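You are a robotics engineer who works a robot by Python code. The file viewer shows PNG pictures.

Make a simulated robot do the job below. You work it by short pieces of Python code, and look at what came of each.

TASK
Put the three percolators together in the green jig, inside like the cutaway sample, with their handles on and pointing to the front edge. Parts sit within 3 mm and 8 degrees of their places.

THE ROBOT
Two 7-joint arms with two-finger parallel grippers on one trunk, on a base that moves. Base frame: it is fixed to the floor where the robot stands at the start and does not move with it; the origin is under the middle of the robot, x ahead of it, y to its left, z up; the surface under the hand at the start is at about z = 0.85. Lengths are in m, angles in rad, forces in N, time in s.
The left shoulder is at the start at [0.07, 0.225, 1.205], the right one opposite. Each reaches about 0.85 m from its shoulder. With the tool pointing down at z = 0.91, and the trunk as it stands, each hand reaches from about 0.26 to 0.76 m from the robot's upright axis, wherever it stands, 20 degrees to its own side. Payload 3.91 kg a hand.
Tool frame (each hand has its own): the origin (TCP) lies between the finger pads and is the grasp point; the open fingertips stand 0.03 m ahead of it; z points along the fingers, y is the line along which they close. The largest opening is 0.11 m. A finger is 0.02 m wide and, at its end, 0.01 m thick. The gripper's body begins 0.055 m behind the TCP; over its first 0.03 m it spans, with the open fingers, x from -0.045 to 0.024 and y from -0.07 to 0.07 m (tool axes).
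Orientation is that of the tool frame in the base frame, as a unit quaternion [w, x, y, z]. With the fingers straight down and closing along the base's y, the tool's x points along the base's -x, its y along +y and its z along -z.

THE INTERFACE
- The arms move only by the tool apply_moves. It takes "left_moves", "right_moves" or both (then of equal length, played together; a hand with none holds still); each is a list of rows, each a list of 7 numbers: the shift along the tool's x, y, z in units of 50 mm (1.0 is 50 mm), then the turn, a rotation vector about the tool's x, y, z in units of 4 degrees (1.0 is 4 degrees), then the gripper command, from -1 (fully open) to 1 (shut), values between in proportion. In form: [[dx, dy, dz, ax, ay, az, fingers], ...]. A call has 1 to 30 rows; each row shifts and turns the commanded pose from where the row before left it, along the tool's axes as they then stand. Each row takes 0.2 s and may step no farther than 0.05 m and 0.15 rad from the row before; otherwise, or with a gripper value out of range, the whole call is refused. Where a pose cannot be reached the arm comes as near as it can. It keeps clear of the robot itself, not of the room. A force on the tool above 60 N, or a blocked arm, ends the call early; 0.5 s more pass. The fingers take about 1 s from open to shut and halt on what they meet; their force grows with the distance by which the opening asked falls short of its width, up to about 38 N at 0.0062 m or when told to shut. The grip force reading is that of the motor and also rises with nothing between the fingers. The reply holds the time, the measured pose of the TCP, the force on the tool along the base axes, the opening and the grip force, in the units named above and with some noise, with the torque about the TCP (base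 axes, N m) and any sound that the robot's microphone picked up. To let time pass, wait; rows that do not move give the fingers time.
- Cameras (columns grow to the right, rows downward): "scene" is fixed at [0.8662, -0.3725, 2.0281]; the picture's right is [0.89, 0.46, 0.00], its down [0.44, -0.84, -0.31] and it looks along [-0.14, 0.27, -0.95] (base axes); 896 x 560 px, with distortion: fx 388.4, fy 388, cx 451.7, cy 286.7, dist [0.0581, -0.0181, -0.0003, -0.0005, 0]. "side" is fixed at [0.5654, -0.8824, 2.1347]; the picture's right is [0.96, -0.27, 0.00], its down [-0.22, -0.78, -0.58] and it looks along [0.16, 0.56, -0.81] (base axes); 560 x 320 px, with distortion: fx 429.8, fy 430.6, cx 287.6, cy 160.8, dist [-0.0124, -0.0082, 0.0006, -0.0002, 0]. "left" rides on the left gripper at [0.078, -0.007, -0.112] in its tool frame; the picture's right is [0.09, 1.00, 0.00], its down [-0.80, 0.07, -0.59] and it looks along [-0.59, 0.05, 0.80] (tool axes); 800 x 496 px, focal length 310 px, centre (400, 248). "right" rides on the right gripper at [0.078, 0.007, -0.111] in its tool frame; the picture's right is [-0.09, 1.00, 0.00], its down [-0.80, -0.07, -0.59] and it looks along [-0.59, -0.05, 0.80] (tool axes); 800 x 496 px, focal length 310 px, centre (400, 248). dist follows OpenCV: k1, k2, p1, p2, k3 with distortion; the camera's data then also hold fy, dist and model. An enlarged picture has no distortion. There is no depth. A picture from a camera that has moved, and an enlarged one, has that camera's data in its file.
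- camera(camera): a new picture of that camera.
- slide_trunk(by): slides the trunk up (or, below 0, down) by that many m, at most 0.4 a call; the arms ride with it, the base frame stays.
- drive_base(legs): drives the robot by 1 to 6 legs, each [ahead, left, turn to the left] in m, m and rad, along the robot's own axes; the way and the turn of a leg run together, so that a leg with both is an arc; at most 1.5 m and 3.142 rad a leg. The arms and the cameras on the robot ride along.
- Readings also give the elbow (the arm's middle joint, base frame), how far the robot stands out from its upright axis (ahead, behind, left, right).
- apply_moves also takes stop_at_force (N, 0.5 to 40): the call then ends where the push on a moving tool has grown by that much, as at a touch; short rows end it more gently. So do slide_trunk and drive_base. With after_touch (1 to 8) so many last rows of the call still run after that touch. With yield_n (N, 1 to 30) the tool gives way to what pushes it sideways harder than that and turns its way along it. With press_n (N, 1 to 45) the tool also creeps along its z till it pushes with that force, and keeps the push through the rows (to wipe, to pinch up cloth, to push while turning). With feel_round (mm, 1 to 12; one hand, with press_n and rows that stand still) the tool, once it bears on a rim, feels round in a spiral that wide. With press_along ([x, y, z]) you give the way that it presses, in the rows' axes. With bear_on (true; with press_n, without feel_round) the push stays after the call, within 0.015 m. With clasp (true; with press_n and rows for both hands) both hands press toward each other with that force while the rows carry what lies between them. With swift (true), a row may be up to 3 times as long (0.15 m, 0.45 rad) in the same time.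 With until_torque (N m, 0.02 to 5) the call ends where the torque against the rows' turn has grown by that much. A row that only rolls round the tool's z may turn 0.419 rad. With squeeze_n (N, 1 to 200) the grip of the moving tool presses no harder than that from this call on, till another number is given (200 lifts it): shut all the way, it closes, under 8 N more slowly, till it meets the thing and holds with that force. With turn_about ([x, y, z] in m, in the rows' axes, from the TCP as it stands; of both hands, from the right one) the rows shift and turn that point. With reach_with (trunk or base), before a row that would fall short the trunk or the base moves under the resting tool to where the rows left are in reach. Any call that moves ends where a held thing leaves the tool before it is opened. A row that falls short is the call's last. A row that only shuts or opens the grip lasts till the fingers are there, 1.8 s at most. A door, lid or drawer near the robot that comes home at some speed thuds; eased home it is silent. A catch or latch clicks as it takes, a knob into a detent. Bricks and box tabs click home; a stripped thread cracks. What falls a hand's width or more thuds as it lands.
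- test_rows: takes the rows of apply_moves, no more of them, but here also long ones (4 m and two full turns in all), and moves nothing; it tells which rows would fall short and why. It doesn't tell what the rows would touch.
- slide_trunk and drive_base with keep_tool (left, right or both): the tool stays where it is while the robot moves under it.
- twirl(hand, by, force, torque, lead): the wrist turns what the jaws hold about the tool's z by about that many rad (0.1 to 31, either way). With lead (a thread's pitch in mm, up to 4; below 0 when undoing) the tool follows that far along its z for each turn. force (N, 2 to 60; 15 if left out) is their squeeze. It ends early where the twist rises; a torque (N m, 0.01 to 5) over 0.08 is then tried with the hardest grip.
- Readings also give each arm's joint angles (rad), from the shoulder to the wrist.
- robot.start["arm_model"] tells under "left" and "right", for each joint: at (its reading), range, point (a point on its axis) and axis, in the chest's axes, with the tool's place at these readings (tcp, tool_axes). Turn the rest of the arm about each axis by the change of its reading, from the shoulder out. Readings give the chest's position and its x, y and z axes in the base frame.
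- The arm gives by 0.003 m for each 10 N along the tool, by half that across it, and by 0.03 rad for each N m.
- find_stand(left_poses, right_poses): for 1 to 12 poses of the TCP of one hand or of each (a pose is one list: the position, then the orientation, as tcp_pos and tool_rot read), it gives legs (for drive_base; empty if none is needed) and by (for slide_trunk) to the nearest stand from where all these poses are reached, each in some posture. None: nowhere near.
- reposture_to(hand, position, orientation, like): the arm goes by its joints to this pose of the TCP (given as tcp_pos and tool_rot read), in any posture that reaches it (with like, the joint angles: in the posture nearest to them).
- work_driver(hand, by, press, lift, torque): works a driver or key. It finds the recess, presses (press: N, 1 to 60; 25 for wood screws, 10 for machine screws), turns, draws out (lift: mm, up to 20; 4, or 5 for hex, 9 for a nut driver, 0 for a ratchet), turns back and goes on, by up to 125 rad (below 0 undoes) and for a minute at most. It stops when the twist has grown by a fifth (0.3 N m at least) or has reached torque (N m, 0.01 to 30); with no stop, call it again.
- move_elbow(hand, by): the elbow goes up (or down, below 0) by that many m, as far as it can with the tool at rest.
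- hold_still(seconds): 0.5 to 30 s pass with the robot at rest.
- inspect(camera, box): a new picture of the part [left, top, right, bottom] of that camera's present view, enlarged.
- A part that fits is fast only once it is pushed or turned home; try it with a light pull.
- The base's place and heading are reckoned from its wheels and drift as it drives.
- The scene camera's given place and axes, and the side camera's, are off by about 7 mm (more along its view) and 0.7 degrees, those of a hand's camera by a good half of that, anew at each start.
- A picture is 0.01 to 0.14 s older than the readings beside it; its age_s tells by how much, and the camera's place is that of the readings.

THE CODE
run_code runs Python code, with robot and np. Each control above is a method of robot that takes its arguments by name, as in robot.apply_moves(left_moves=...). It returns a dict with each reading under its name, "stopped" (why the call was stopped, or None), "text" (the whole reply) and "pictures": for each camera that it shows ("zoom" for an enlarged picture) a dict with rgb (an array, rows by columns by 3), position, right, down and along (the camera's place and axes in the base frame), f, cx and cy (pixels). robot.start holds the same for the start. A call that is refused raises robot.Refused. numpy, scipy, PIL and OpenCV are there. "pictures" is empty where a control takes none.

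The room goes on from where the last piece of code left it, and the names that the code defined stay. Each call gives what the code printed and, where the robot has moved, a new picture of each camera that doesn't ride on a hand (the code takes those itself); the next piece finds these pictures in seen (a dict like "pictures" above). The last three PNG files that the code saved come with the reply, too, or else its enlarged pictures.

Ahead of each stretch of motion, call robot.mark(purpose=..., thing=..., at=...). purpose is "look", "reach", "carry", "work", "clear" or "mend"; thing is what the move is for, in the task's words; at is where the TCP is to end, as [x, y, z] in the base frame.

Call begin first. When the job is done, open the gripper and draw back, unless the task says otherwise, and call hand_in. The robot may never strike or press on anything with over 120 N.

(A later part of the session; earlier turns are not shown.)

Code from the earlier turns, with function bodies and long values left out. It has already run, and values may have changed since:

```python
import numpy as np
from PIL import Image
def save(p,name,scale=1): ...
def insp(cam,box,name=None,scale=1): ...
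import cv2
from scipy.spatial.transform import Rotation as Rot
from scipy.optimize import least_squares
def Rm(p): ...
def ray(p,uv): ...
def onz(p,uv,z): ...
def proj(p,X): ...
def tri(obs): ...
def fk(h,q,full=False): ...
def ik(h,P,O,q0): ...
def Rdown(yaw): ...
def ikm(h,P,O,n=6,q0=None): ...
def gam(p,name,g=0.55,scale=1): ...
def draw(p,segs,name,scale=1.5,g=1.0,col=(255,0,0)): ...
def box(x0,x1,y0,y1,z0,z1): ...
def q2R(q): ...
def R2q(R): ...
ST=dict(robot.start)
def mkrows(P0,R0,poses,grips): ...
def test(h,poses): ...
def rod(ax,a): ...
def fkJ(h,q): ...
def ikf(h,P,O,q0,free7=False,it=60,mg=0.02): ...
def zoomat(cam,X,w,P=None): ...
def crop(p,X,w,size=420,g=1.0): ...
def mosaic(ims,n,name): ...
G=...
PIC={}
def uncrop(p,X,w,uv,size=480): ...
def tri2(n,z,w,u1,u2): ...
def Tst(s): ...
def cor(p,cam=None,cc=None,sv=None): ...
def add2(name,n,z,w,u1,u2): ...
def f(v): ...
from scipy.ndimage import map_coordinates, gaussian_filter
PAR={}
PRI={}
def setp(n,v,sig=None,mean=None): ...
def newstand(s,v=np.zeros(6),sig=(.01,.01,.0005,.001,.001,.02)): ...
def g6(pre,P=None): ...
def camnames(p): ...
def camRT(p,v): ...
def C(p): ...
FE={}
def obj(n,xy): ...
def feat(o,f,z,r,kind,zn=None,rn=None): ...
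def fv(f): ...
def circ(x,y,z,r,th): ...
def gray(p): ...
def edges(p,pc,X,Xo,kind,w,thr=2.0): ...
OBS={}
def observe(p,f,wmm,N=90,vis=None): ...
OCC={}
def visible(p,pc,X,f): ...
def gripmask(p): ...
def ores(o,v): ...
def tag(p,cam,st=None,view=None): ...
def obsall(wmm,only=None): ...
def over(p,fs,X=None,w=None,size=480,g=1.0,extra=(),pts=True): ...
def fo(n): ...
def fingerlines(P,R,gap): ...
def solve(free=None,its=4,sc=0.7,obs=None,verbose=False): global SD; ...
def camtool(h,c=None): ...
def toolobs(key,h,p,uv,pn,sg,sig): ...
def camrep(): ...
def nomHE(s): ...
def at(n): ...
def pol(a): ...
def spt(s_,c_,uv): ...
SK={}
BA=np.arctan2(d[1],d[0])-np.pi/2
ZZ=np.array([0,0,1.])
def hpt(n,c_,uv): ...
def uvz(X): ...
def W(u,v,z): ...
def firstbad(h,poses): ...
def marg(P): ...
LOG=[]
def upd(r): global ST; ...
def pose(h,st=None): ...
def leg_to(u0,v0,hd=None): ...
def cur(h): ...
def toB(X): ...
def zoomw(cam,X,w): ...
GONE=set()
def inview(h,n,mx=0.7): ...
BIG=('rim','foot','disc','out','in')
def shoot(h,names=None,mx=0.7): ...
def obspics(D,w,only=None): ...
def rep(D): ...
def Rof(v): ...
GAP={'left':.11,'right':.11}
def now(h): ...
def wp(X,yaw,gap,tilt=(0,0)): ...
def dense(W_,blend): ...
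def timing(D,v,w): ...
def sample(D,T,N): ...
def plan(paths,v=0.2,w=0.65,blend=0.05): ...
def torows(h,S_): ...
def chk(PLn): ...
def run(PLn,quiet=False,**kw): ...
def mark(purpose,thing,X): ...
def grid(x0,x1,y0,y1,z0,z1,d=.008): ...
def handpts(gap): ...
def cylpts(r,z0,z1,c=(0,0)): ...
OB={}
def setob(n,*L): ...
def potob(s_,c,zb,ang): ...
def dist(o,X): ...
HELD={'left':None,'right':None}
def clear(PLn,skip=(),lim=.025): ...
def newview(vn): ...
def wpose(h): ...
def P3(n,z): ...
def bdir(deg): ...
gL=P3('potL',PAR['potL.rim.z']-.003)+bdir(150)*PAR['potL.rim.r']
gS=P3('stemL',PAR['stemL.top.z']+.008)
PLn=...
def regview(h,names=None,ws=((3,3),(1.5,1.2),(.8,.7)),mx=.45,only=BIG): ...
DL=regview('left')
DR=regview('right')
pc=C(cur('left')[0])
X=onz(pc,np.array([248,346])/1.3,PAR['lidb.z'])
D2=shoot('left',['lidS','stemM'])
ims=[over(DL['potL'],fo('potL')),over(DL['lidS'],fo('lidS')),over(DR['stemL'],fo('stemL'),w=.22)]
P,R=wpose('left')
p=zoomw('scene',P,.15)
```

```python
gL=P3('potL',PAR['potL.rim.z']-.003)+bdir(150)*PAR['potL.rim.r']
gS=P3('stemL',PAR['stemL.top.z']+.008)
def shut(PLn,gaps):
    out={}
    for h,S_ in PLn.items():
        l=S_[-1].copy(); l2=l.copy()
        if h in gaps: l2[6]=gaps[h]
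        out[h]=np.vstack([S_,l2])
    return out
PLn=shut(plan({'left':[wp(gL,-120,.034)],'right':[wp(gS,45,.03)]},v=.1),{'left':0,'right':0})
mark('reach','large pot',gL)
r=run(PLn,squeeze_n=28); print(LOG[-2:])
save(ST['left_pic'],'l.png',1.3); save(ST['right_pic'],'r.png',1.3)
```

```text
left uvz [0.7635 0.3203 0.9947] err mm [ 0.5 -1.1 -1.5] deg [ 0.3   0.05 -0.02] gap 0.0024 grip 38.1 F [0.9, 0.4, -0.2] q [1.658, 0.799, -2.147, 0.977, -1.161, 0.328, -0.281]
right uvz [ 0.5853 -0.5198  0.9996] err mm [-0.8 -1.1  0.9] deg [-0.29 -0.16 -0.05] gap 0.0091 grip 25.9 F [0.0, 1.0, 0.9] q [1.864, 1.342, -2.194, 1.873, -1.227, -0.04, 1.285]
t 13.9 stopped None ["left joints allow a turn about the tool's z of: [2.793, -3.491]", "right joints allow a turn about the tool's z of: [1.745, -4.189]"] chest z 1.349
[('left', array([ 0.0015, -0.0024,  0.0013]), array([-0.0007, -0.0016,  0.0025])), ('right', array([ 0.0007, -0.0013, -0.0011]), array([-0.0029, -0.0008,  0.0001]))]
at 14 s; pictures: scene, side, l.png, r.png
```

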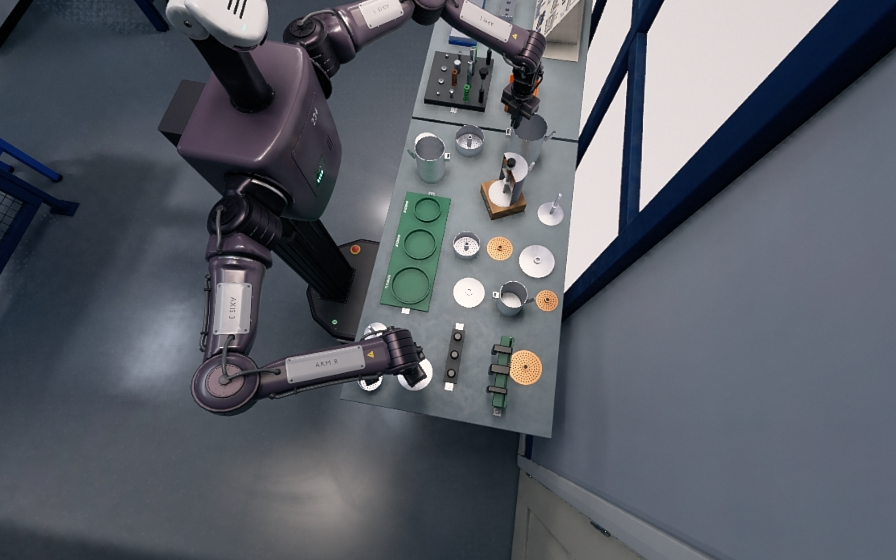

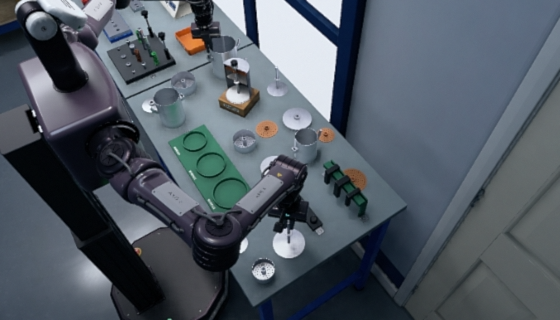

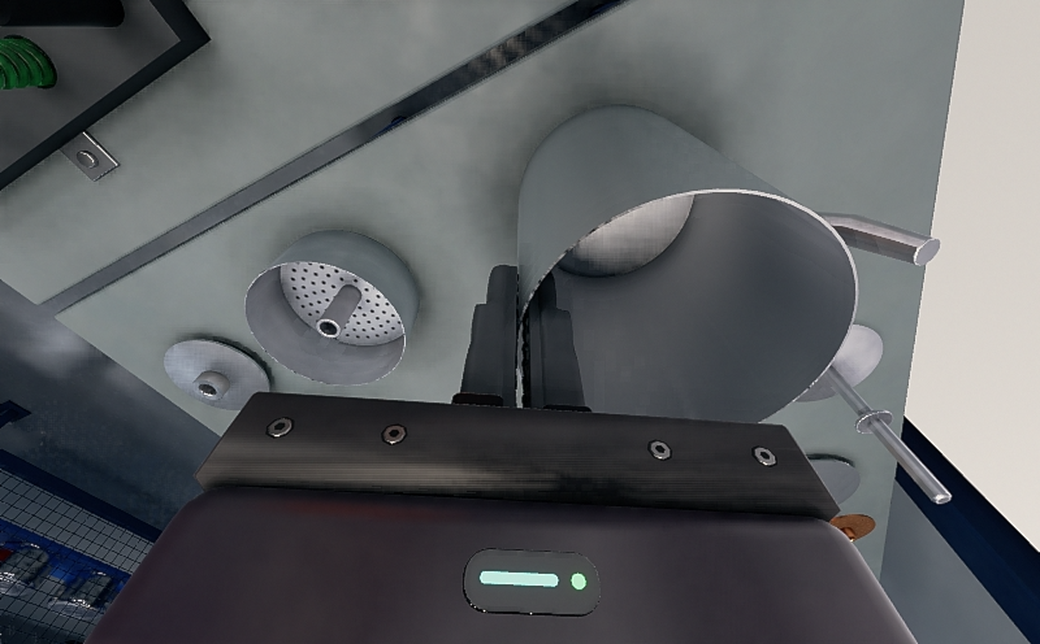

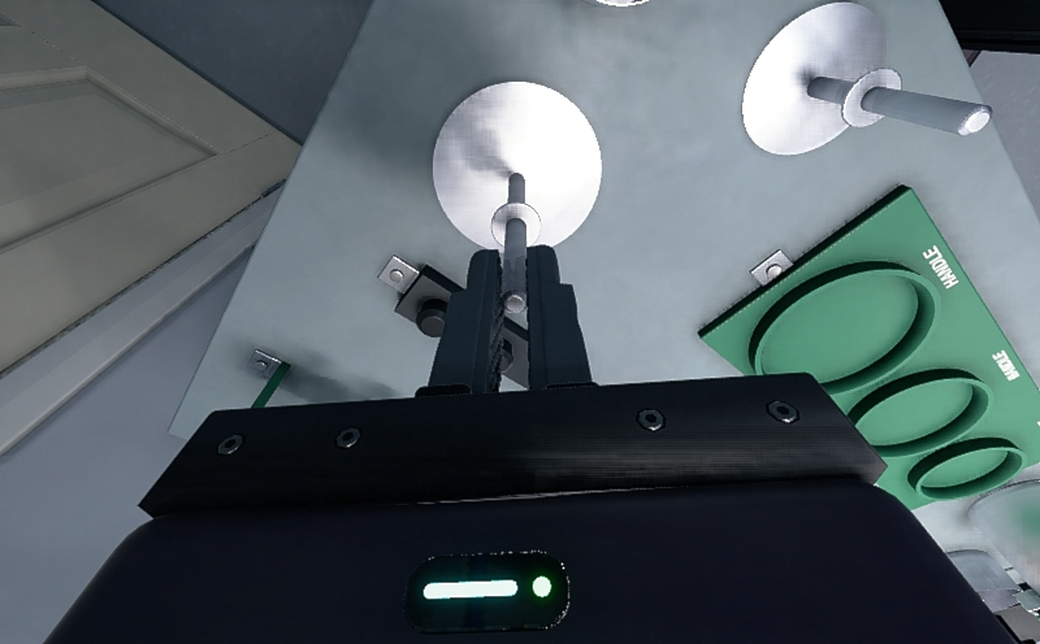

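```python
def TZ(): return PAR['foot.z']-.003
IH={}
def grab(h,n,feats,base=None):
    P,R=wpose(h); b_=P3(n,TZ()) if base is None else base
    IH[h]=dict(n=n,o=R.T@(b_-P),A=R.T@Rot.from_euler('z',BA).as_matrix(),feats=feats,d=np.zeros(5)); GONE.add(n); OB.pop(n,None); OCC.pop(n,None)
def ihframe(I,d=None):
    d=I['d'] if d is None else d; return I['o']+d[:3],cv2.Rodrigues(np.array([d[3],d[4],0.]))[0]@I['A']
def toolcam(h,p):
    R,t=camtool(h); q=dict(p); q.update(position=t,right=R[:,0],down=R[:,1],along=R[:,2]); return q
def fitheld(h,sig=(.0015,.001,.001,.02,.02),ws=(2.5,1.5,.8,.6),w=None,name=None,show=True):
    I=IH[h]; o,A=ihframe(I); P,R=wpose(h)
    pts=np.vstack([o+circ(0,0,z,r,np.linspace(0,6.28,12))@A.T for z,r,k,vis in I['feats']]); ctr=pts.mean(0)
    uv=proj(C(cur(h)[0]),pts@R.T+P); lo_=uv.min(0)-12;hi_=np.minimum(uv.max(0)+12,[800,330]); c_=(lo_+hi_)/2; hw=max((hi_-lo_)[0]/2,(hi_-lo_)[1]/2*800/496,67); hw=min(hw,400);hh=hw*496/800
    cx=np.clip(c_[0],hw,800-hw);cy=np.clip(c_[1],hh,496-hh)
    p=tag(robot.inspect(camera=h,box=[int(cx-hw),int(cy-hh),int(cx+hw),int(cy+hh)])['pictures']['zoom'],h,view=cur(h)[1]); pc=toolcam(h,p); m=gripmask(p); I['pic']=p
    d0=I['d'].copy()
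    for w_ in ws:
        o,A=ihframe(I); E=[]
        for z,r,k,vis in I['feats']:
            th=np.linspace(0,2*np.pi,120 if r>.02 else 48,endpoint=False); L=circ(0,0,z,r,th); X=o+L@A.T; dd=(X.mean(0)-pc['position'])@pc['along']
            e,n_,ok=edges(p,pc,X,o+circ(0,0,z,r*1.05,th)@A.T,k,max(1.5,w_/1000/dd*p['f']))
            u=np.clip(np.round(proj(pc,X)).astype(int),0,[m.shape[1]-1,m.shape[0]-1]); ok&=~m[u[:,1],u[:,0]]
            if vis is not None: ok&=vis(L,A.T@(pc['position']-o))
            E.append((L[ok],e[ok],n_[ok]))
        def f(d,pri=True):
            o,A=ihframe(I,d); rr=[((np.atleast_2d(proj(pc,o+L@A.T))-e)*n_).sum(1) if len(L) else np.zeros(0) for L,e,n_ in E]
            if not pri: return rr
            s=max(.7,w_); return np.r_[np.concatenate([np.sign(x)*s*np.sqrt(np.log1p((x/s)**2))/.5*np.sqrt(min(1,12/max(len(x),1))) for x in rr]),(d-d0)/np.array(sig)]
        s=least_squares(f,I['d'],x_scale=1e-3); I['d']=s.x
    o,A=ihframe(I); sd=np.sqrt(np.diag(np.linalg.inv(s.jac.T@s.jac)))
    print(h,I['n'],'base in tool mm',(o*1e3).round(1),'axis',A[:,2].round(4),'chg',((I['d']-d0)*1e3).round(1),'sd',(sd*1e3).round(1),[(len(x),round(float(np.median(np.abs(x))),2) if len(x) else 0) for x in f(I['d'],False)])
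    if show:
        im=np.ascontiguousarray(cv2.resize(p['rgb'],None,fx=1.5,fy=1.5,interpolation=cv2.INTER_CUBIC)); th=np.linspace(0,2*np.pi,97)
        for (z,r,k,vis),(L,e,n_) in zip(I['feats'],E):
            u=np.round(((proj(pc,o+circ(0,0,z,r,th)@A.T)+.5)*1.5-.5)*16).astype(np.int32)
            for i in range(0,96,2): cv2.polylines(im,[u[i:i+2]],False,(255,0,0),1,cv2.LINE_AA,4)
            for x in e: cv2.circle(im,tuple(int(t) for t in np.round(((x+.5)*1.5-.5)*16)),20,(255,255,0),-1,cv2.LINE_AA,4)
        Image.fromarray(im).save(name or f'held_{h}.png')
def nearside(r_):   # outside edge facing the camera
    return lambda L,c: (L[:,:2]*(c[:2]-L[:,:2])).sum(1)>0.002*r_
def farside(r_): return lambda L,c: (L[:,:2]*(c[:2]-L[:,:2])).sum(1)<0
def through(zt,rt):  # seen through a mouth of radius rt at height zt
    def f(L,c):
        t=(zt-L[:,2])/(c[2]-L[:,2]); return np.linalg.norm(L[:,:2]+t[:,None]*(c[:2]-L[:,:2]),axis=1)<rt
    return f
def potfeats(s_):
    k='SML'.index(s_);R=.04+.008*k;H=PAR[f'pot{s_}.rim.z']-TZ()
    return [(H,PAR[f'pot{s_}.rim.r'],'ridge',None),(0.0003,R,'any',nearside(R))]
def stemfeats(s_): return [(.003,PAR[f'stem{s_}.foot.r'],'bin',None),(PAR[f'stem{s_}.collar.z']-TZ(),PAR['collar.r'],'any',None)]
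DL=regview('left',['basketL','stemM']);DR=regview('right',['ringL','stemS'])
grab('left','potL',potfeats('L')); grab('right','stemL',stemfeats('L'))
fitheld('left');fitheld('right')
```

```text
left view [-1.1  -0.72 -0.77  0.52 -1.45  1.23] {'basketL': [(45, 0.17)], 'stemM': [(19, 0.04)]}
right view [ 0.17  0.16  0.05 -0.6   0.89 -1.08] {'ringL': [(36, 0.11), (22, 0.09)], 'stemS': [(67, 0.13)]}
left potL base in tool mm [ -1.9  55.3 147.5] axis [ 0.0065 -0.     -1.    ] chg [-1.3 -0.6  1.1  0.4 -5. ] sd [0.1 0.1 0.2 1.1 0.7] [(39, 0.29), (36, 0.28)]
right stemL base in tool mm [ -2.1   0.1 151.1] axis [ 0.0139 -0.0018 -0.9999] chg [ -0.8  -0.2  -0.3   0.2 -12.4] sd [0.1 0.  0.2 0.8 1.1] [(91, 0.16), (27, 0.44)]
at 14 s; pictures: held_left.png, held_right.png
```

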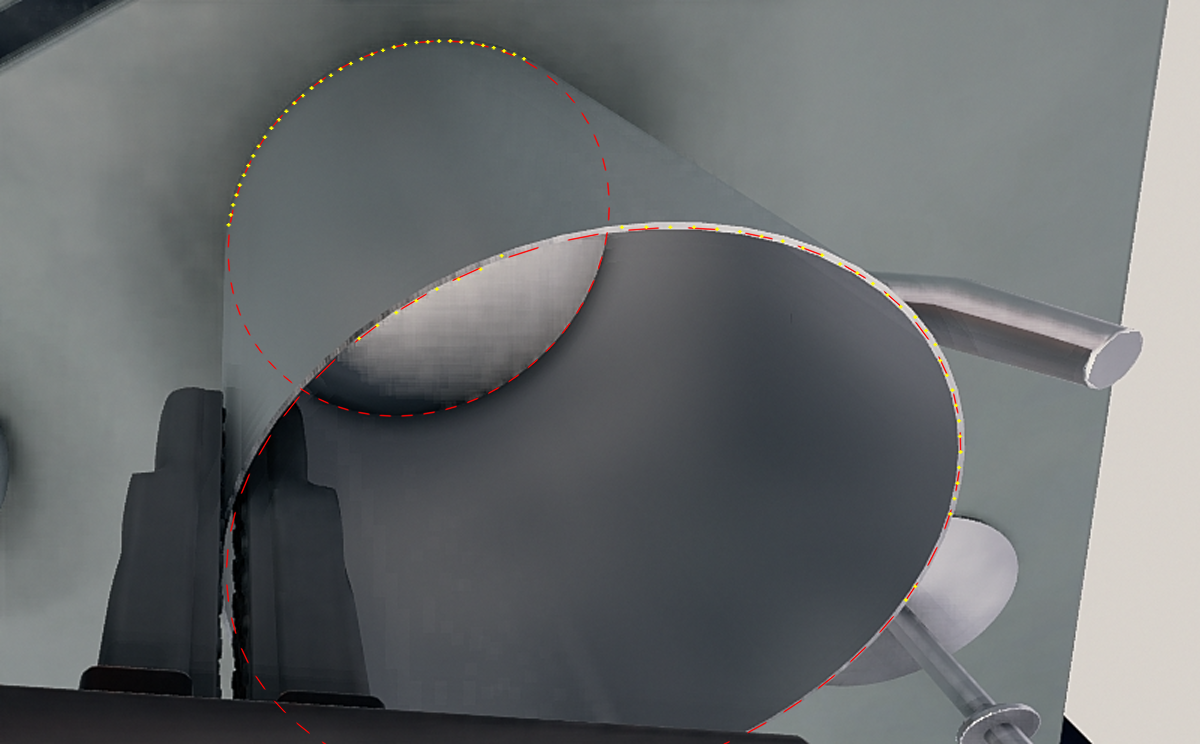

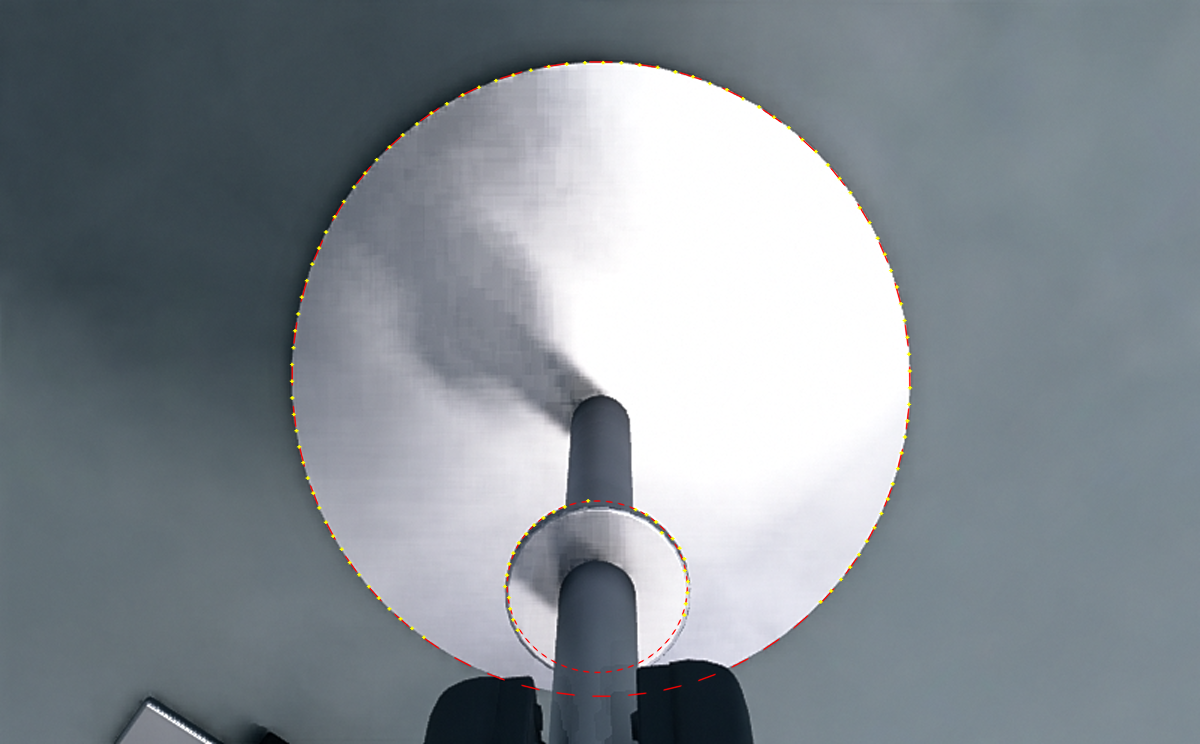

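```python
_edges0=edges
def edges(p,pc,X,Xo,kind,w,thr=2.0):
    if kind!='ridge': return _edges0(p,pc,X,Xo,kind,w,thr)
    uv=proj(pc,X); uo=proj(pc,Xo); T=np.gradient(uv,axis=0); n=np.c_[T[:,1],-T[:,0]]; n/=np.linalg.norm(n,axis=1)[:,None]+1e-12
    dn=((uo-uv)*n).sum(1); n*=np.sign(dn)[:,None]; hw=np.abs(dn)/np.linalg.norm(Xo-X,axis=1)*0.0006   # half rim width px
    if np.median(hw)<1.3: return _edges0(p,pc,X,Xo,kind,w,thr)
    hw=np.maximum(hw,1.0); s=np.arange(-w,w+.01,.25); g=gray(p); H,W_=g.shape
    def I(off): 
        pts=uv[:,None]+(s[None,:]+off[:,None])[...,None]*n[:,None]; return map_coordinates(g,[pts[...,1],pts[...,0]],order=1,mode='nearest')
    a_=I(-hw+.75)-I(-hw-.75); b_=I(hw-.75)-I(hw+.75); D=(a_+b_)/1.5-0.3*np.abs(a_-b_)/1.5
    k=D.argmax(1); i=np.arange(len(k)); ok=(D[i,k]>2*thr)&(k>0)&(k<len(s)-1)&(uv[:,0]>w+6)&(uv[:,0]<W_-w-7)&(uv[:,1]>w+6)&(uv[:,1]<H-w-7)
    return uv+s[k][:,None]*n,n,ok
def stemfeats(s_): return [(.003,PAR[f'stem{s_}.foot.r'],'bin',None)]
IH['right']['feats']=stemfeats('L'); IH['right']['d'][3:]=0
fitheld('left'); fitheld('right',sig=(.0015,.001,.001,.003,.002),show=False)
def holdat(h,Xb,yaw,gap=0,level=True):
    o,A=ihframe(IH[h]); v=wp(np.zeros(3),yaw,gap)
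    if level:
        a_=Rof(v)@A[:,2]; v[4:6]=np.cross(a_,ZZ)[:2]
    v[:3]=np.array(Xb)-Rof(v)@o; return v
def sethold(h,pts):
    o,A=ihframe(IH[h]); HELD[h]=o+pts@A.T
def potpts(s_):
    k='SML'.index(s_);R=.04+.008*k;H=.11+.02*k; a_=SK[s_]-BA
    return np.vstack([cylpts(R,0,H),cylpts(.013,H-.05,H-.034,pol(a_)*(R+.008)),cylpts(.01,H-.05,H+.002,-pol(a_)*(R+.024))])
sethold('left',potpts('L'))
sethold('right',np.vstack([cylpts(.052,0,.003),cylpts(.005,0,.14)]))
def held_now(h):
    P,R=wpose(h);o,A=ihframe(IH[h]); return P+R@o,R@A
b0,A_=held_now('left'); print(uvz(b0),A_[:,2])
rz=PAR['ring.z']
Wl=[holdat('left',b0+[0,0,.07],-120),holdat('left',W(.65,.25,1.015),-120),holdat('left',W(.56,.03,1.015),-120),holdat('left',P3('ringL',.97),-120),holdat('left',P3('ringL',rz+.012),-120)]
PLn=plan({'left':Wl},v=.2,blend=.06); clear(PLn); chk(PLn)
```

```text
left potL base in tool mm [ -1.9  55.2 147.2] axis [ 0.0081 -0.0009 -1.    ] chg [ 0.  -0.1 -0.3 -0.9 -1.7] sd [0.1 0.1 0.2 1.3 0.7] [(43, 0.25), (36, 0.33)]
right stemL base in tool mm [ -2.1   0.1 150.9] axis [ 0.0015 -0.0016 -1.    ] chg [ 0.1 -0.  -0.1  0.4 -0. ] sd [0.1 0.  0.2 2.7 2. ] [(92, 0.1)]
[0.8097 0.293  0.8476] [0.0009 0.0067 1.    ]
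left near: {'held-table': '-4mm@0', 'held-jig': '11mm@24'}
hand-hand 0.154
{'left': 24} every row is in reach
at 14 s; pictures: scene, side, held_left.png
```

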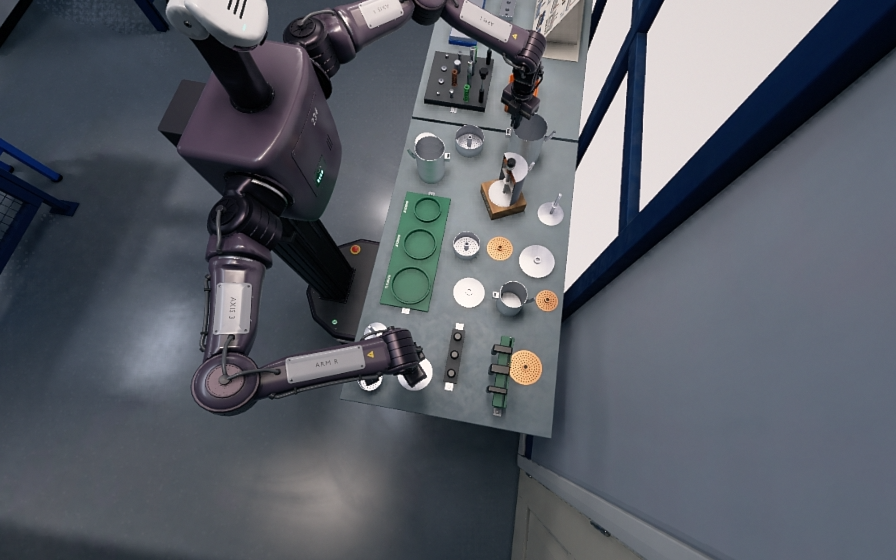

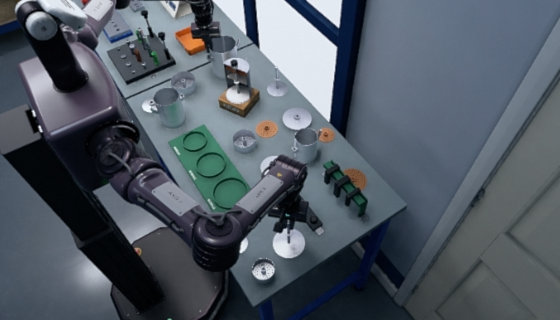

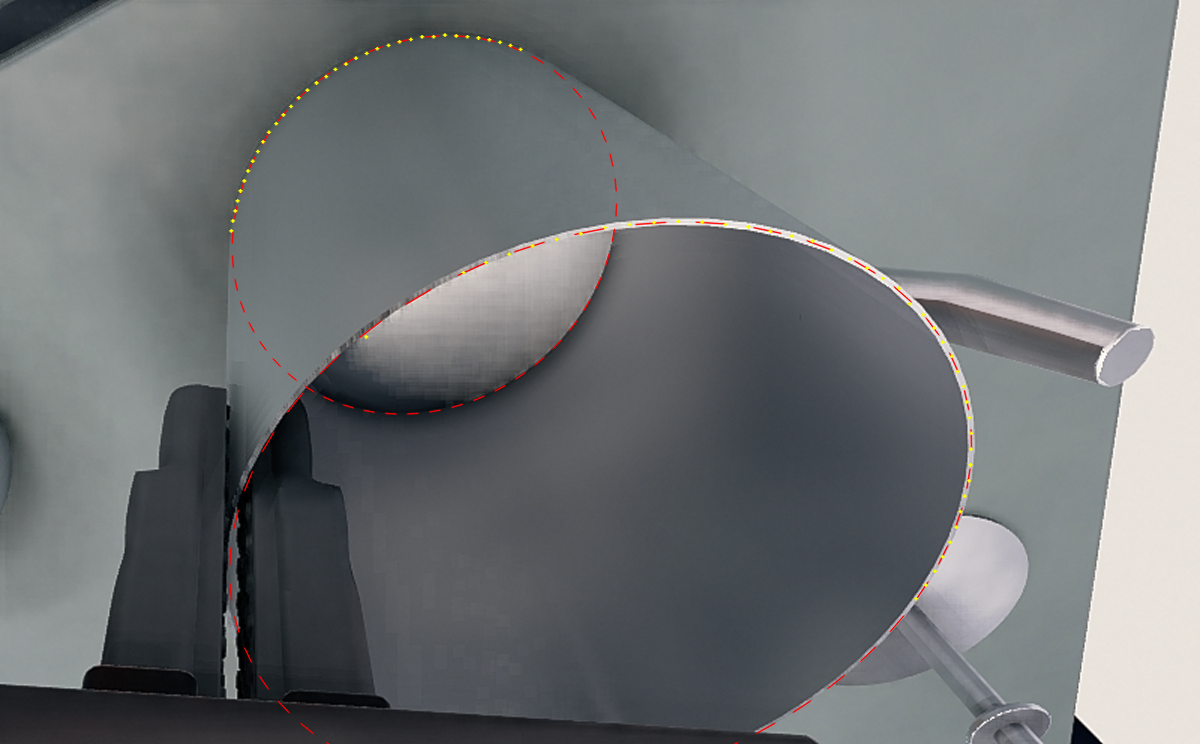

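```python
mark('carry','large pot',Wl[-1])
r=run(PLn)
save(ST['left_pic'],'l.png',1.3)
fitheld('left',sig=(.003,.003,.002,.03,.03),ws=(4,2.5,1.5,.8,.6))
```

```text
left uvz [ 0.4747 -0.2278  1.0313] err mm [ 2.3 -0.4  0.6] deg [ 0.18 -0.19  0.3 ] gap 0.0024 grip 22.3 F [0.2, 0.2, -4.4] q [1.997, -0.257, -2.018, 1.874, -0.929, 0.241, 1.602]
t 19.8 stopped None ["left joints allow a turn about the tool's z of: [0.524, -1.571]"] chest z 1.3492
left potL base in tool mm [ -1.2  54.2 146.9] axis [ 0.0044  0.0034 -1.    ] chg [ 0.7 -1.  -0.2  4.3  3.7] sd [0.1 0.1 0.2 1.2 0.7] [(47, 0.47), (36, 0.17)]
at 20 s; pictures: scene, side, l.png, held_left.png
```

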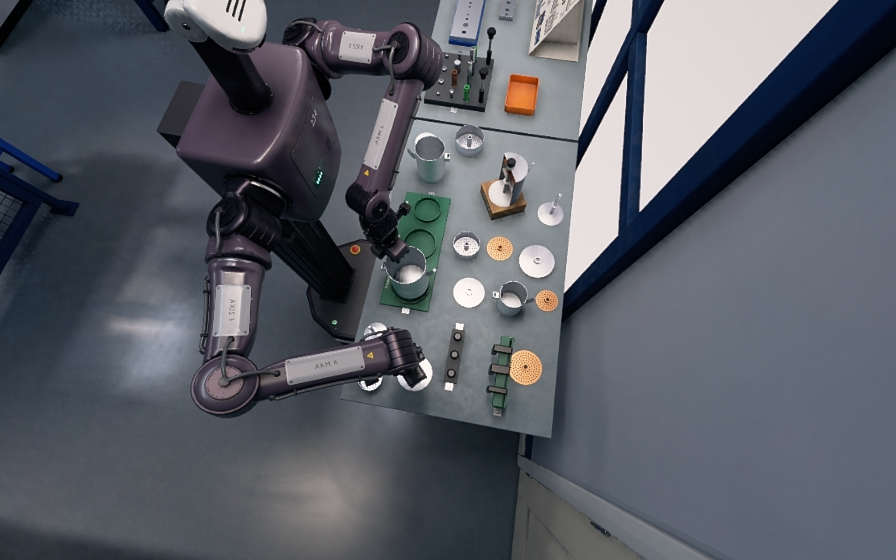

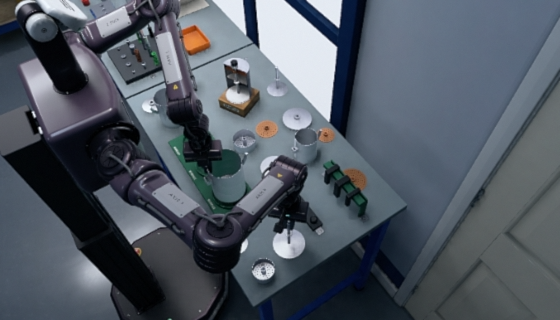

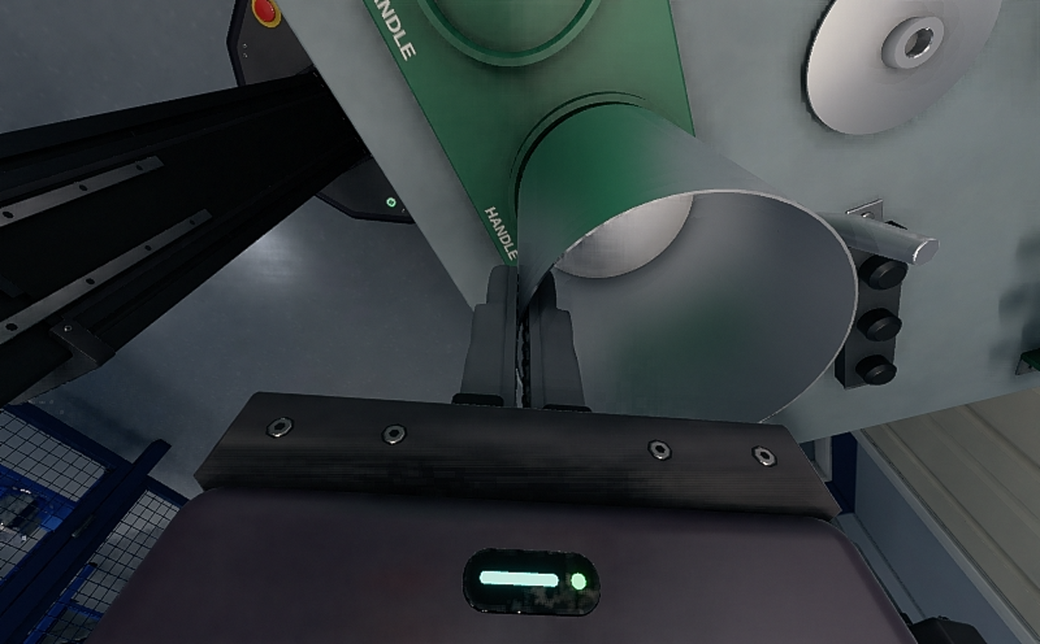

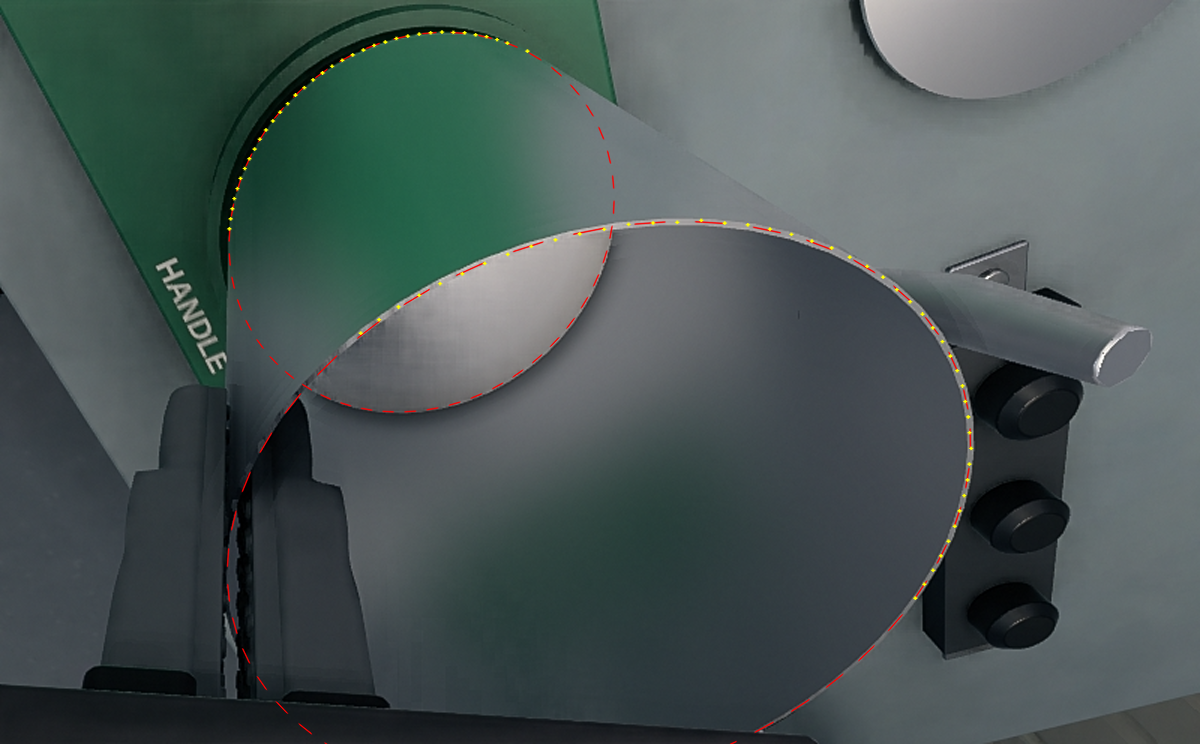

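```python
_vis0=visible
def visible(p,pc,X,f):
    ok=_vis0(p,pc,X,f)
    if p['cam'] in('left','right'):
        if 'hmask' not in p:
            m=np.zeros(p['rgb'].shape[:2],np.uint8); h=p['cam']
            if HELD[h] is not None and p['view']==f"{h}{ST['n']}":
                cv2.fillConvexPoly(m,cv2.convexHull(np.clip(proj(toolcam(h,p),HELD[h]),-2e4,2e4).astype(np.int32)),1); m=cv2.dilate(m,np.ones((5,5),np.uint8))
            p['hmask']=m>0
        m=p['hmask']; uv=np.clip(np.round(proj(pc,X)).astype(int),0,[m.shape[1]-1,m.shape[0]-1]); ok&=~m[uv[:,1],uv[:,0]]
    return ok
sethold('left',potpts('L')[:28*10])
DL=regview('left',['ringM','ringL','lidM'],only=BIG+('floor','boss','bore'),ws=((2,2),(1.5,1.2),(1,.7),(.8,.7)))
b0,A_=held_now('left'); print('offset from ring mm',(uvz(b0-P3('ringL',PAR['ring.z']))*1e3).round(1),'axis',uvz(A_[:,2]))
def fixedfit(n,X,r,kind='ridge',cams=('scene','side'),ws=(3,2,1,.8),fixz=False,wd=None):
    setp(n+'.x',X[0],.01);setp(n+'.y',X[1],.01);setp(n+'.f.z',X[2],1e-5 if fixz else .003);setp(n+'.f.r',r,1e-5);FE[n+'.f']=(n+'.x',n+'.y',n+'.f.z',n+'.f.r',kind)
    ps=[zoomw(c_,X,wd or r*4) for c_ in cams]
    for w_ in ws:
        for p in ps: observe(p,n+'.f',w_)
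        solve(free=lambda k:k.startswith(n+'.'),sc=max(.7,w_))
    ims=[over(p,[n+'.f'],w=max(r*2.7,.03)) for p in ps]; info=[(len(o['th']),round(o['rms'],2)) for p in ps for o in [OBS.pop((id(p),n+'.f'),None)] if o]
    out=np.array(fv(n+'.f')[:3]); FE.pop(n+'.f')
    for k in [k for k in PAR if k.startswith(n+'.')]: PAR.pop(k);PRI.pop(k,None)
    return out,info,ims
H=IH['left']['feats'][0][0]; top=b0+A_[:,2]*H
X,info,ims=fixedfit('tmp',top,PAR['potL.rim.r']); print('fixed cams minus hand cam',(uvz(X-top)*1e3).round(1),info)
mosaic(ims+[over(DL['ringL'],fo('ringL'))],3,'a1.png')
```

```text
left view [-0.1  -1.02 -1.18  1.49  0.42 -2.07] {'ringM': [(30, 0.1), (29, 0.14), (28, 0.24)], 'ringL': [(30, 0.24), (29, 0.1), (9, 1.04)], 'lidM': [(40, 0.45), (33, 0.66), (60, 0.49)]}
offset from ring mm [ 1.7  2.6 12.8] axis [ 0.0081 -0.0055  1.    ]
fixed cams minus hand cam [-0.3  0.7  1.6] [(66, 0.16), (65, 0.18)]
at 20 s; pictures: a1.png
```

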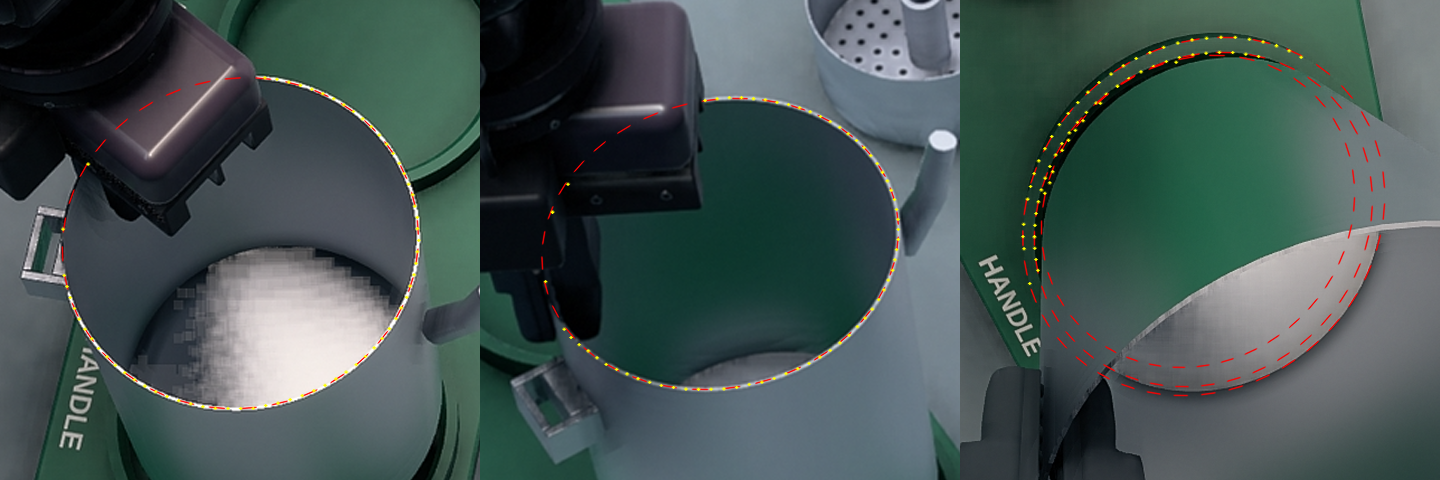

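```python
def lower(h,goal,fix=.008,slow=.003,over=.003,fast=.005,fine=.0012):
    """straight down to goal pose; the sideways error is taken out over the first `fix` metres"""
    s0=now(h); dz=s0[2]-goal[2]; zs=[];z=0
    n=max(3,int(np.ceil(fix/fast))); zs=list(np.linspace(0,fix,n+1)[1:]); z=fix
    while z<dz-slow-1e-4:
        m=int(np.ceil((dz-slow-z)/fast)); z+=(dz-slow-z)/m; zs.append(z)
    while z<dz+over: z+=fine; zs.append(z)
    S_=[]
    for z in zs:
        t=min(1,z/fix*1.3); s=s0+(goal-s0)*t; s[2]=s0[2]-z; s[6]=goal[6]; S_.append(s)
    assert len(S_)<=30,len(S_)
    return {h:np.array(S_)}
g=holdat('left',P3('ringL',PAR['floor.z']),-120)
PLn=lower('left',g); print(len(PLn['left']))
mark('carry','large pot',g)
r=run(PLn,stop_at_force=4.5)
DL=regview('left',['ringM','ringL','lidM'],only=BIG+('boss','bore'),ws=((2,2),(1.5,1.2),(1,.7),(.8,.7)))
fitheld('left',sig=(.003,.003,.002,.03,.03),show=False)
b0,A_=held_now('left'); print('offset from ring floor mm',(uvz(b0-P3('ringL',PAR['floor.z']))*1e3).round(1),'axis',uvz(A_[:,2]),r['left_moment'])
top=b0+A_[:,2]*H; X,info,ims=fixedfit('tmp',top,PAR['potL.rim.r']); print('fixed cams',(uvz(X-P3('ringL',PAR['floor.z']))*1e3).round(1),info)
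save(zoomw('side',P3('ringL',.92),.3),'a1.png',1.5)
```

```text
11
left uvz [ 0.4706 -0.2298  1.0038] err mm [-2.1 -2.1  0.5] deg [-0.3   0.16 -0.25] gap 0.0024 grip 22.3 F [0.4, -0.5, -3.7] q [1.911, -0.29, -2.056, 1.84, -0.939, 0.157, 1.581]
t 22.6 stopped stopped in row 11 (left hand): the force on the tool changed by as much as was asked; the commanded pose now lies on the row's line, as far along as the tool got ["left joints allow a turn about the tool's z of: [0.524, -1.571]", "stopped in row 11 (left hand): the force on the tool changed by as much as was asked; the commanded pose now lies on the row's line, as far along as the tool got"] chest z 1.3483
left view [ 0.54 -1.23 -1.26  1.36  1.14 -1.77] {'ringM': [(28, 0.11), (26, 0.11)], 'ringL': [(29, 0.19), (24, 0.1)], 'lidM': [(33, 1.51), (30, 0.65), (53, 0.64)]}
left potL base in tool mm [ -0.8  53.1 146.3] axis [ 0.0029  0.0085 -1.    ] chg [ 0.4 -1.1 -0.6  5.1  1.5] sd [0.1 0.2 0.2 1.2 0.8] [(46, 0.3), (24, 0.32)]
offset from ring floor mm [-0.6  0.5 -1.5] axis [-0.0019 -0.0065  1.    ] [0.01, 0.24, -0.01]
fixed cams [ -1.1   0.  150.3] [(67, 0.16), (64, 0.24)]
at 23 s; pictures: scene, side, a1.png
```

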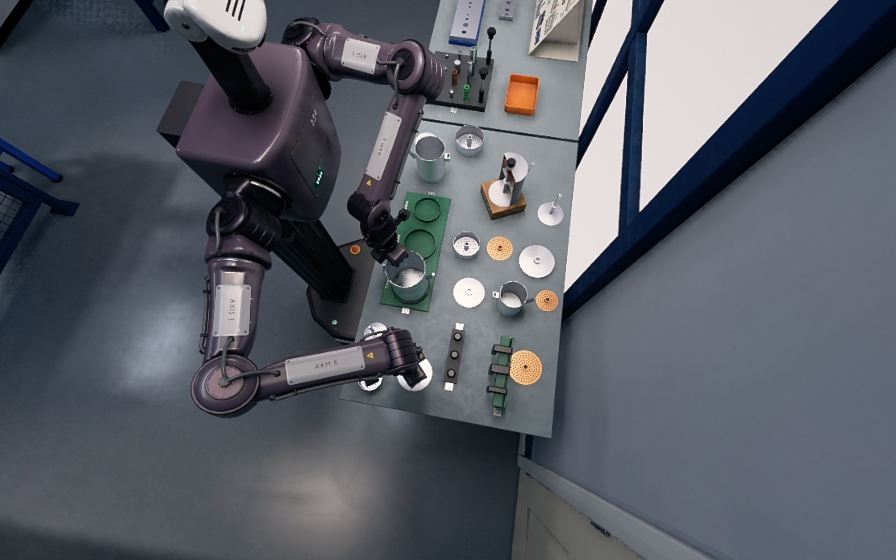

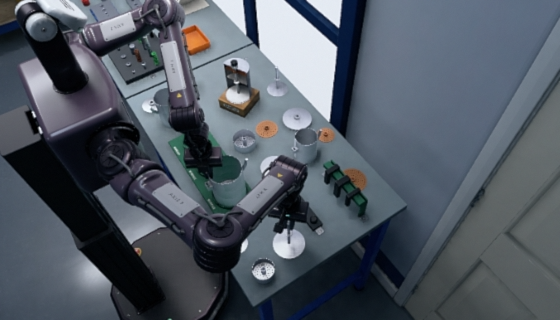

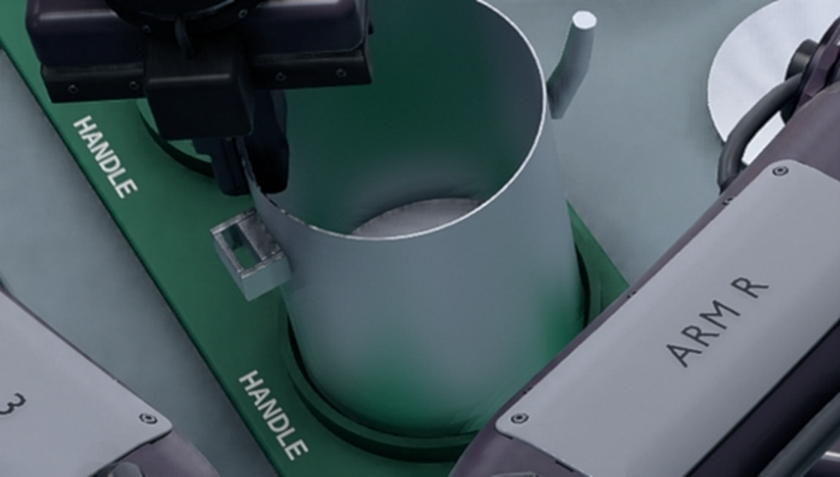

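```python
def release(h,gap,up,thing,v=.12,extra=None):
    s0=now(h); s1=s0.copy(); s1[6]=gap; s2=s1.copy(); s2[2]+=up
    g0=GAP[h]; GAP[h]=gap; S_=plan({h:[s2]+(extra or [])},v=v)[h]; GAP[h]=g0
    mark('clear',thing,S_[-1]); HELD[h]=None
    return run({h:np.vstack([s1,S_])})
def placepot(s_,ang=None):
    n='pot'+s_; c=at('ring'+s_); H=PAR[n+'.rim.z']-TZ()
    # the pot is a new object in its new place; old sightings stay with the old one
    obj('P'+s_,c); feat('P'+s_,'rim',PAR['floor.z']+H,0,'ridge',rn=n+'.rim.r'); PRI[f'P{s_}.rim.z']=(PAR['floor.z']+H,.002)
    G['P'+s_]=tuple(c); OB['P'+s_]=potob(s_,c,PAR['floor.z'],BA+np.pi); k='SML'.index(s_); OCC['P'+s_]=(.04+.008*k,.86,PAR['floor.z']+H)
r=release('left',.018,.05,'large pot'); placepot('L')
def refit(n,cams=('scene','side'),hands=(),ws=(2.5,1.5,.8),free=None):
    v=fv(fo(n)[0]); ps=[zoomw(c_,v[:3],max(v[3]*4,.08)) for c_ in tuple(cams)+tuple(hands)]
    for w_ in ws:
        for p in ps:
            for f_ in fo(n): observe(p,f_,w_)
        solve(free=free or (lambda k:k.startswith(n+'.') and not k.endswith('.r')),sc=max(.7,w_))
    print(n,uvz(np.array(fv(fo(n)[0])[:3])),[(p['cam'],len(o['th']),round(o['rms'],2)) for p in ps for f_ in fo(n) for o in [OBS.get((id(p),f_))] if o]); return ps
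ps=refit('PL'); print(uvz(P3('ringL',PAR['floor.z'])))
mosaic([over(p,fo('PL'),w=.2) for p in ps],2,'a1.png')
```

```text
left uvz [ 0.4698 -0.2303  1.0543] err mm [-2.2 -1.8  0.4] deg [-0.11 -0.19 -0.09] gap 0.0175 grip 0.1 F [0.8, 0.2, -0.9] q [1.997, -0.223, -1.939, 1.901, -1.009, 0.236, 1.595]
t 24.6 stopped None ["left joints allow a turn about the tool's z of: [1.047, -1.571]"] chest z 1.3484
PL [ 0.5197 -0.2552  1.0094] [('scene', 74, 0.14), ('side', 81, 0.16)]
[ 0.5198 -0.2556  0.8595]
at 25 s; pictures: scene, side, a1.png
```

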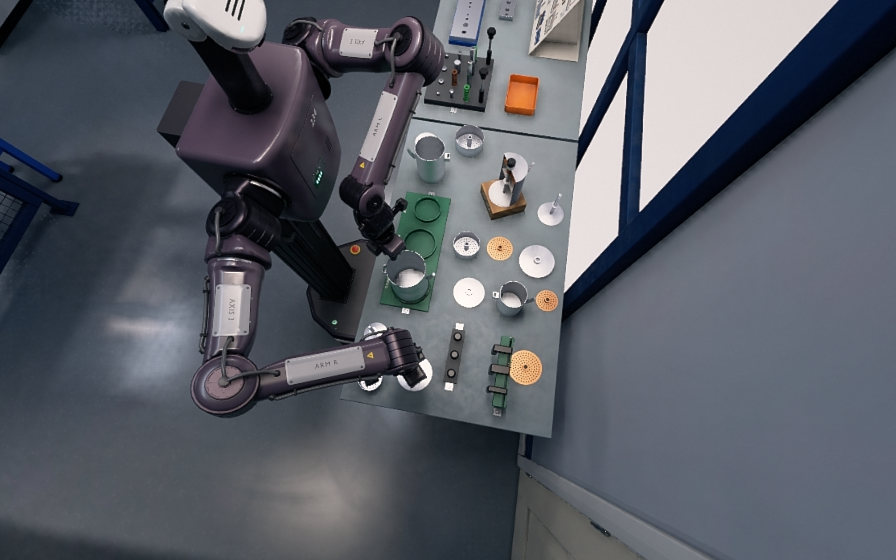

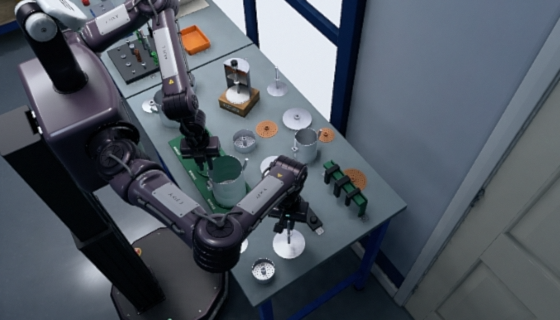

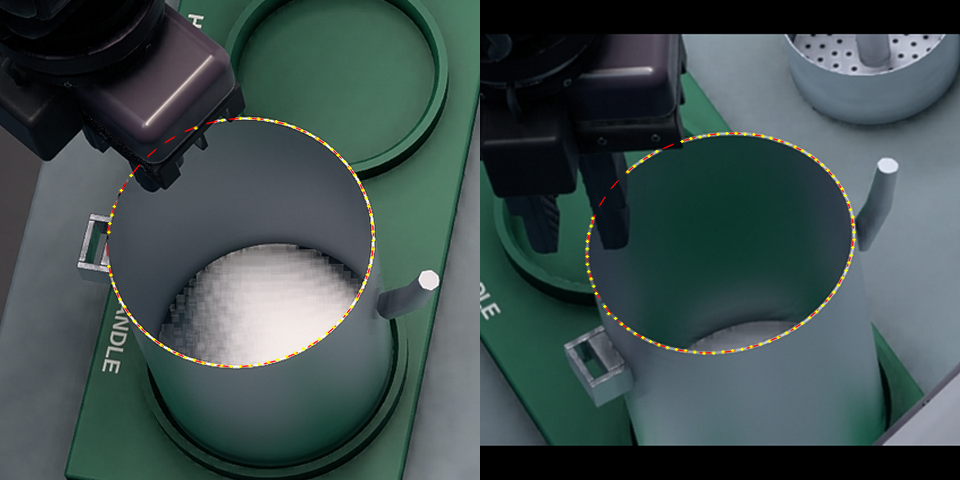

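```python
def TZ(): return PAR['floor.z']-.0102
DL=regview('left',['ringM','PL','lidM'],only=BIG+('boss','bore'),ws=((2,2),(1.5,1.2),(.8,.7)))
DR=regview('right',['ringL','stemS'])
gM=P3('potM',PAR['potM.rim.z']-.005)
b0,_=held_now('right'); zr=PAR['PL.rim.z']
Wr=[holdat('right',b0+[0,0,.12],45),holdat('right',W(.56,-.40,zr+.035),45),holdat('right',P3('PL',zr+.04),45),holdat('right',P3('PL',zr+.012),45)]
Wl=[wp(W(.50,-.10,1.075),-150,.06),wp(gM+.085*ZZ,-225,.11),wp(gM,-225,.11)]
PLn=plan({'left':Wl,'right':Wr},blend=.05); clear(PLn); chk(PLn)
```

```text
left view [ 0.98 -2.06 -1.28  0.06 -0.14 -2.07] {'ringM': [(29, 0.06), (28, 0.11)], 'PL': [(65, 0.66)], 'lidM': [(41, 0.48), (35, 0.94), (60, 0.58)]}
right view [-1.33 -0.16 -0.65 -0.21 -0.46 -0.9 ] {'ringL': [(27, 0.1), (30, 0.05)], 'stemS': [(73, 0.14)]}
left near: {'hand-PL': '15mm@0', 'hand-potM': '6mm@17'}
right near: {'held-table': '-3mm@0', 'held-PL': '13mm@19'}
hand-hand 0.19
{'left': 19, 'right': 19} every row is in reach
at 25 s; pictures: scene, side, 262_zoom.png, 263_zoom.png, 264_zoom.png
```

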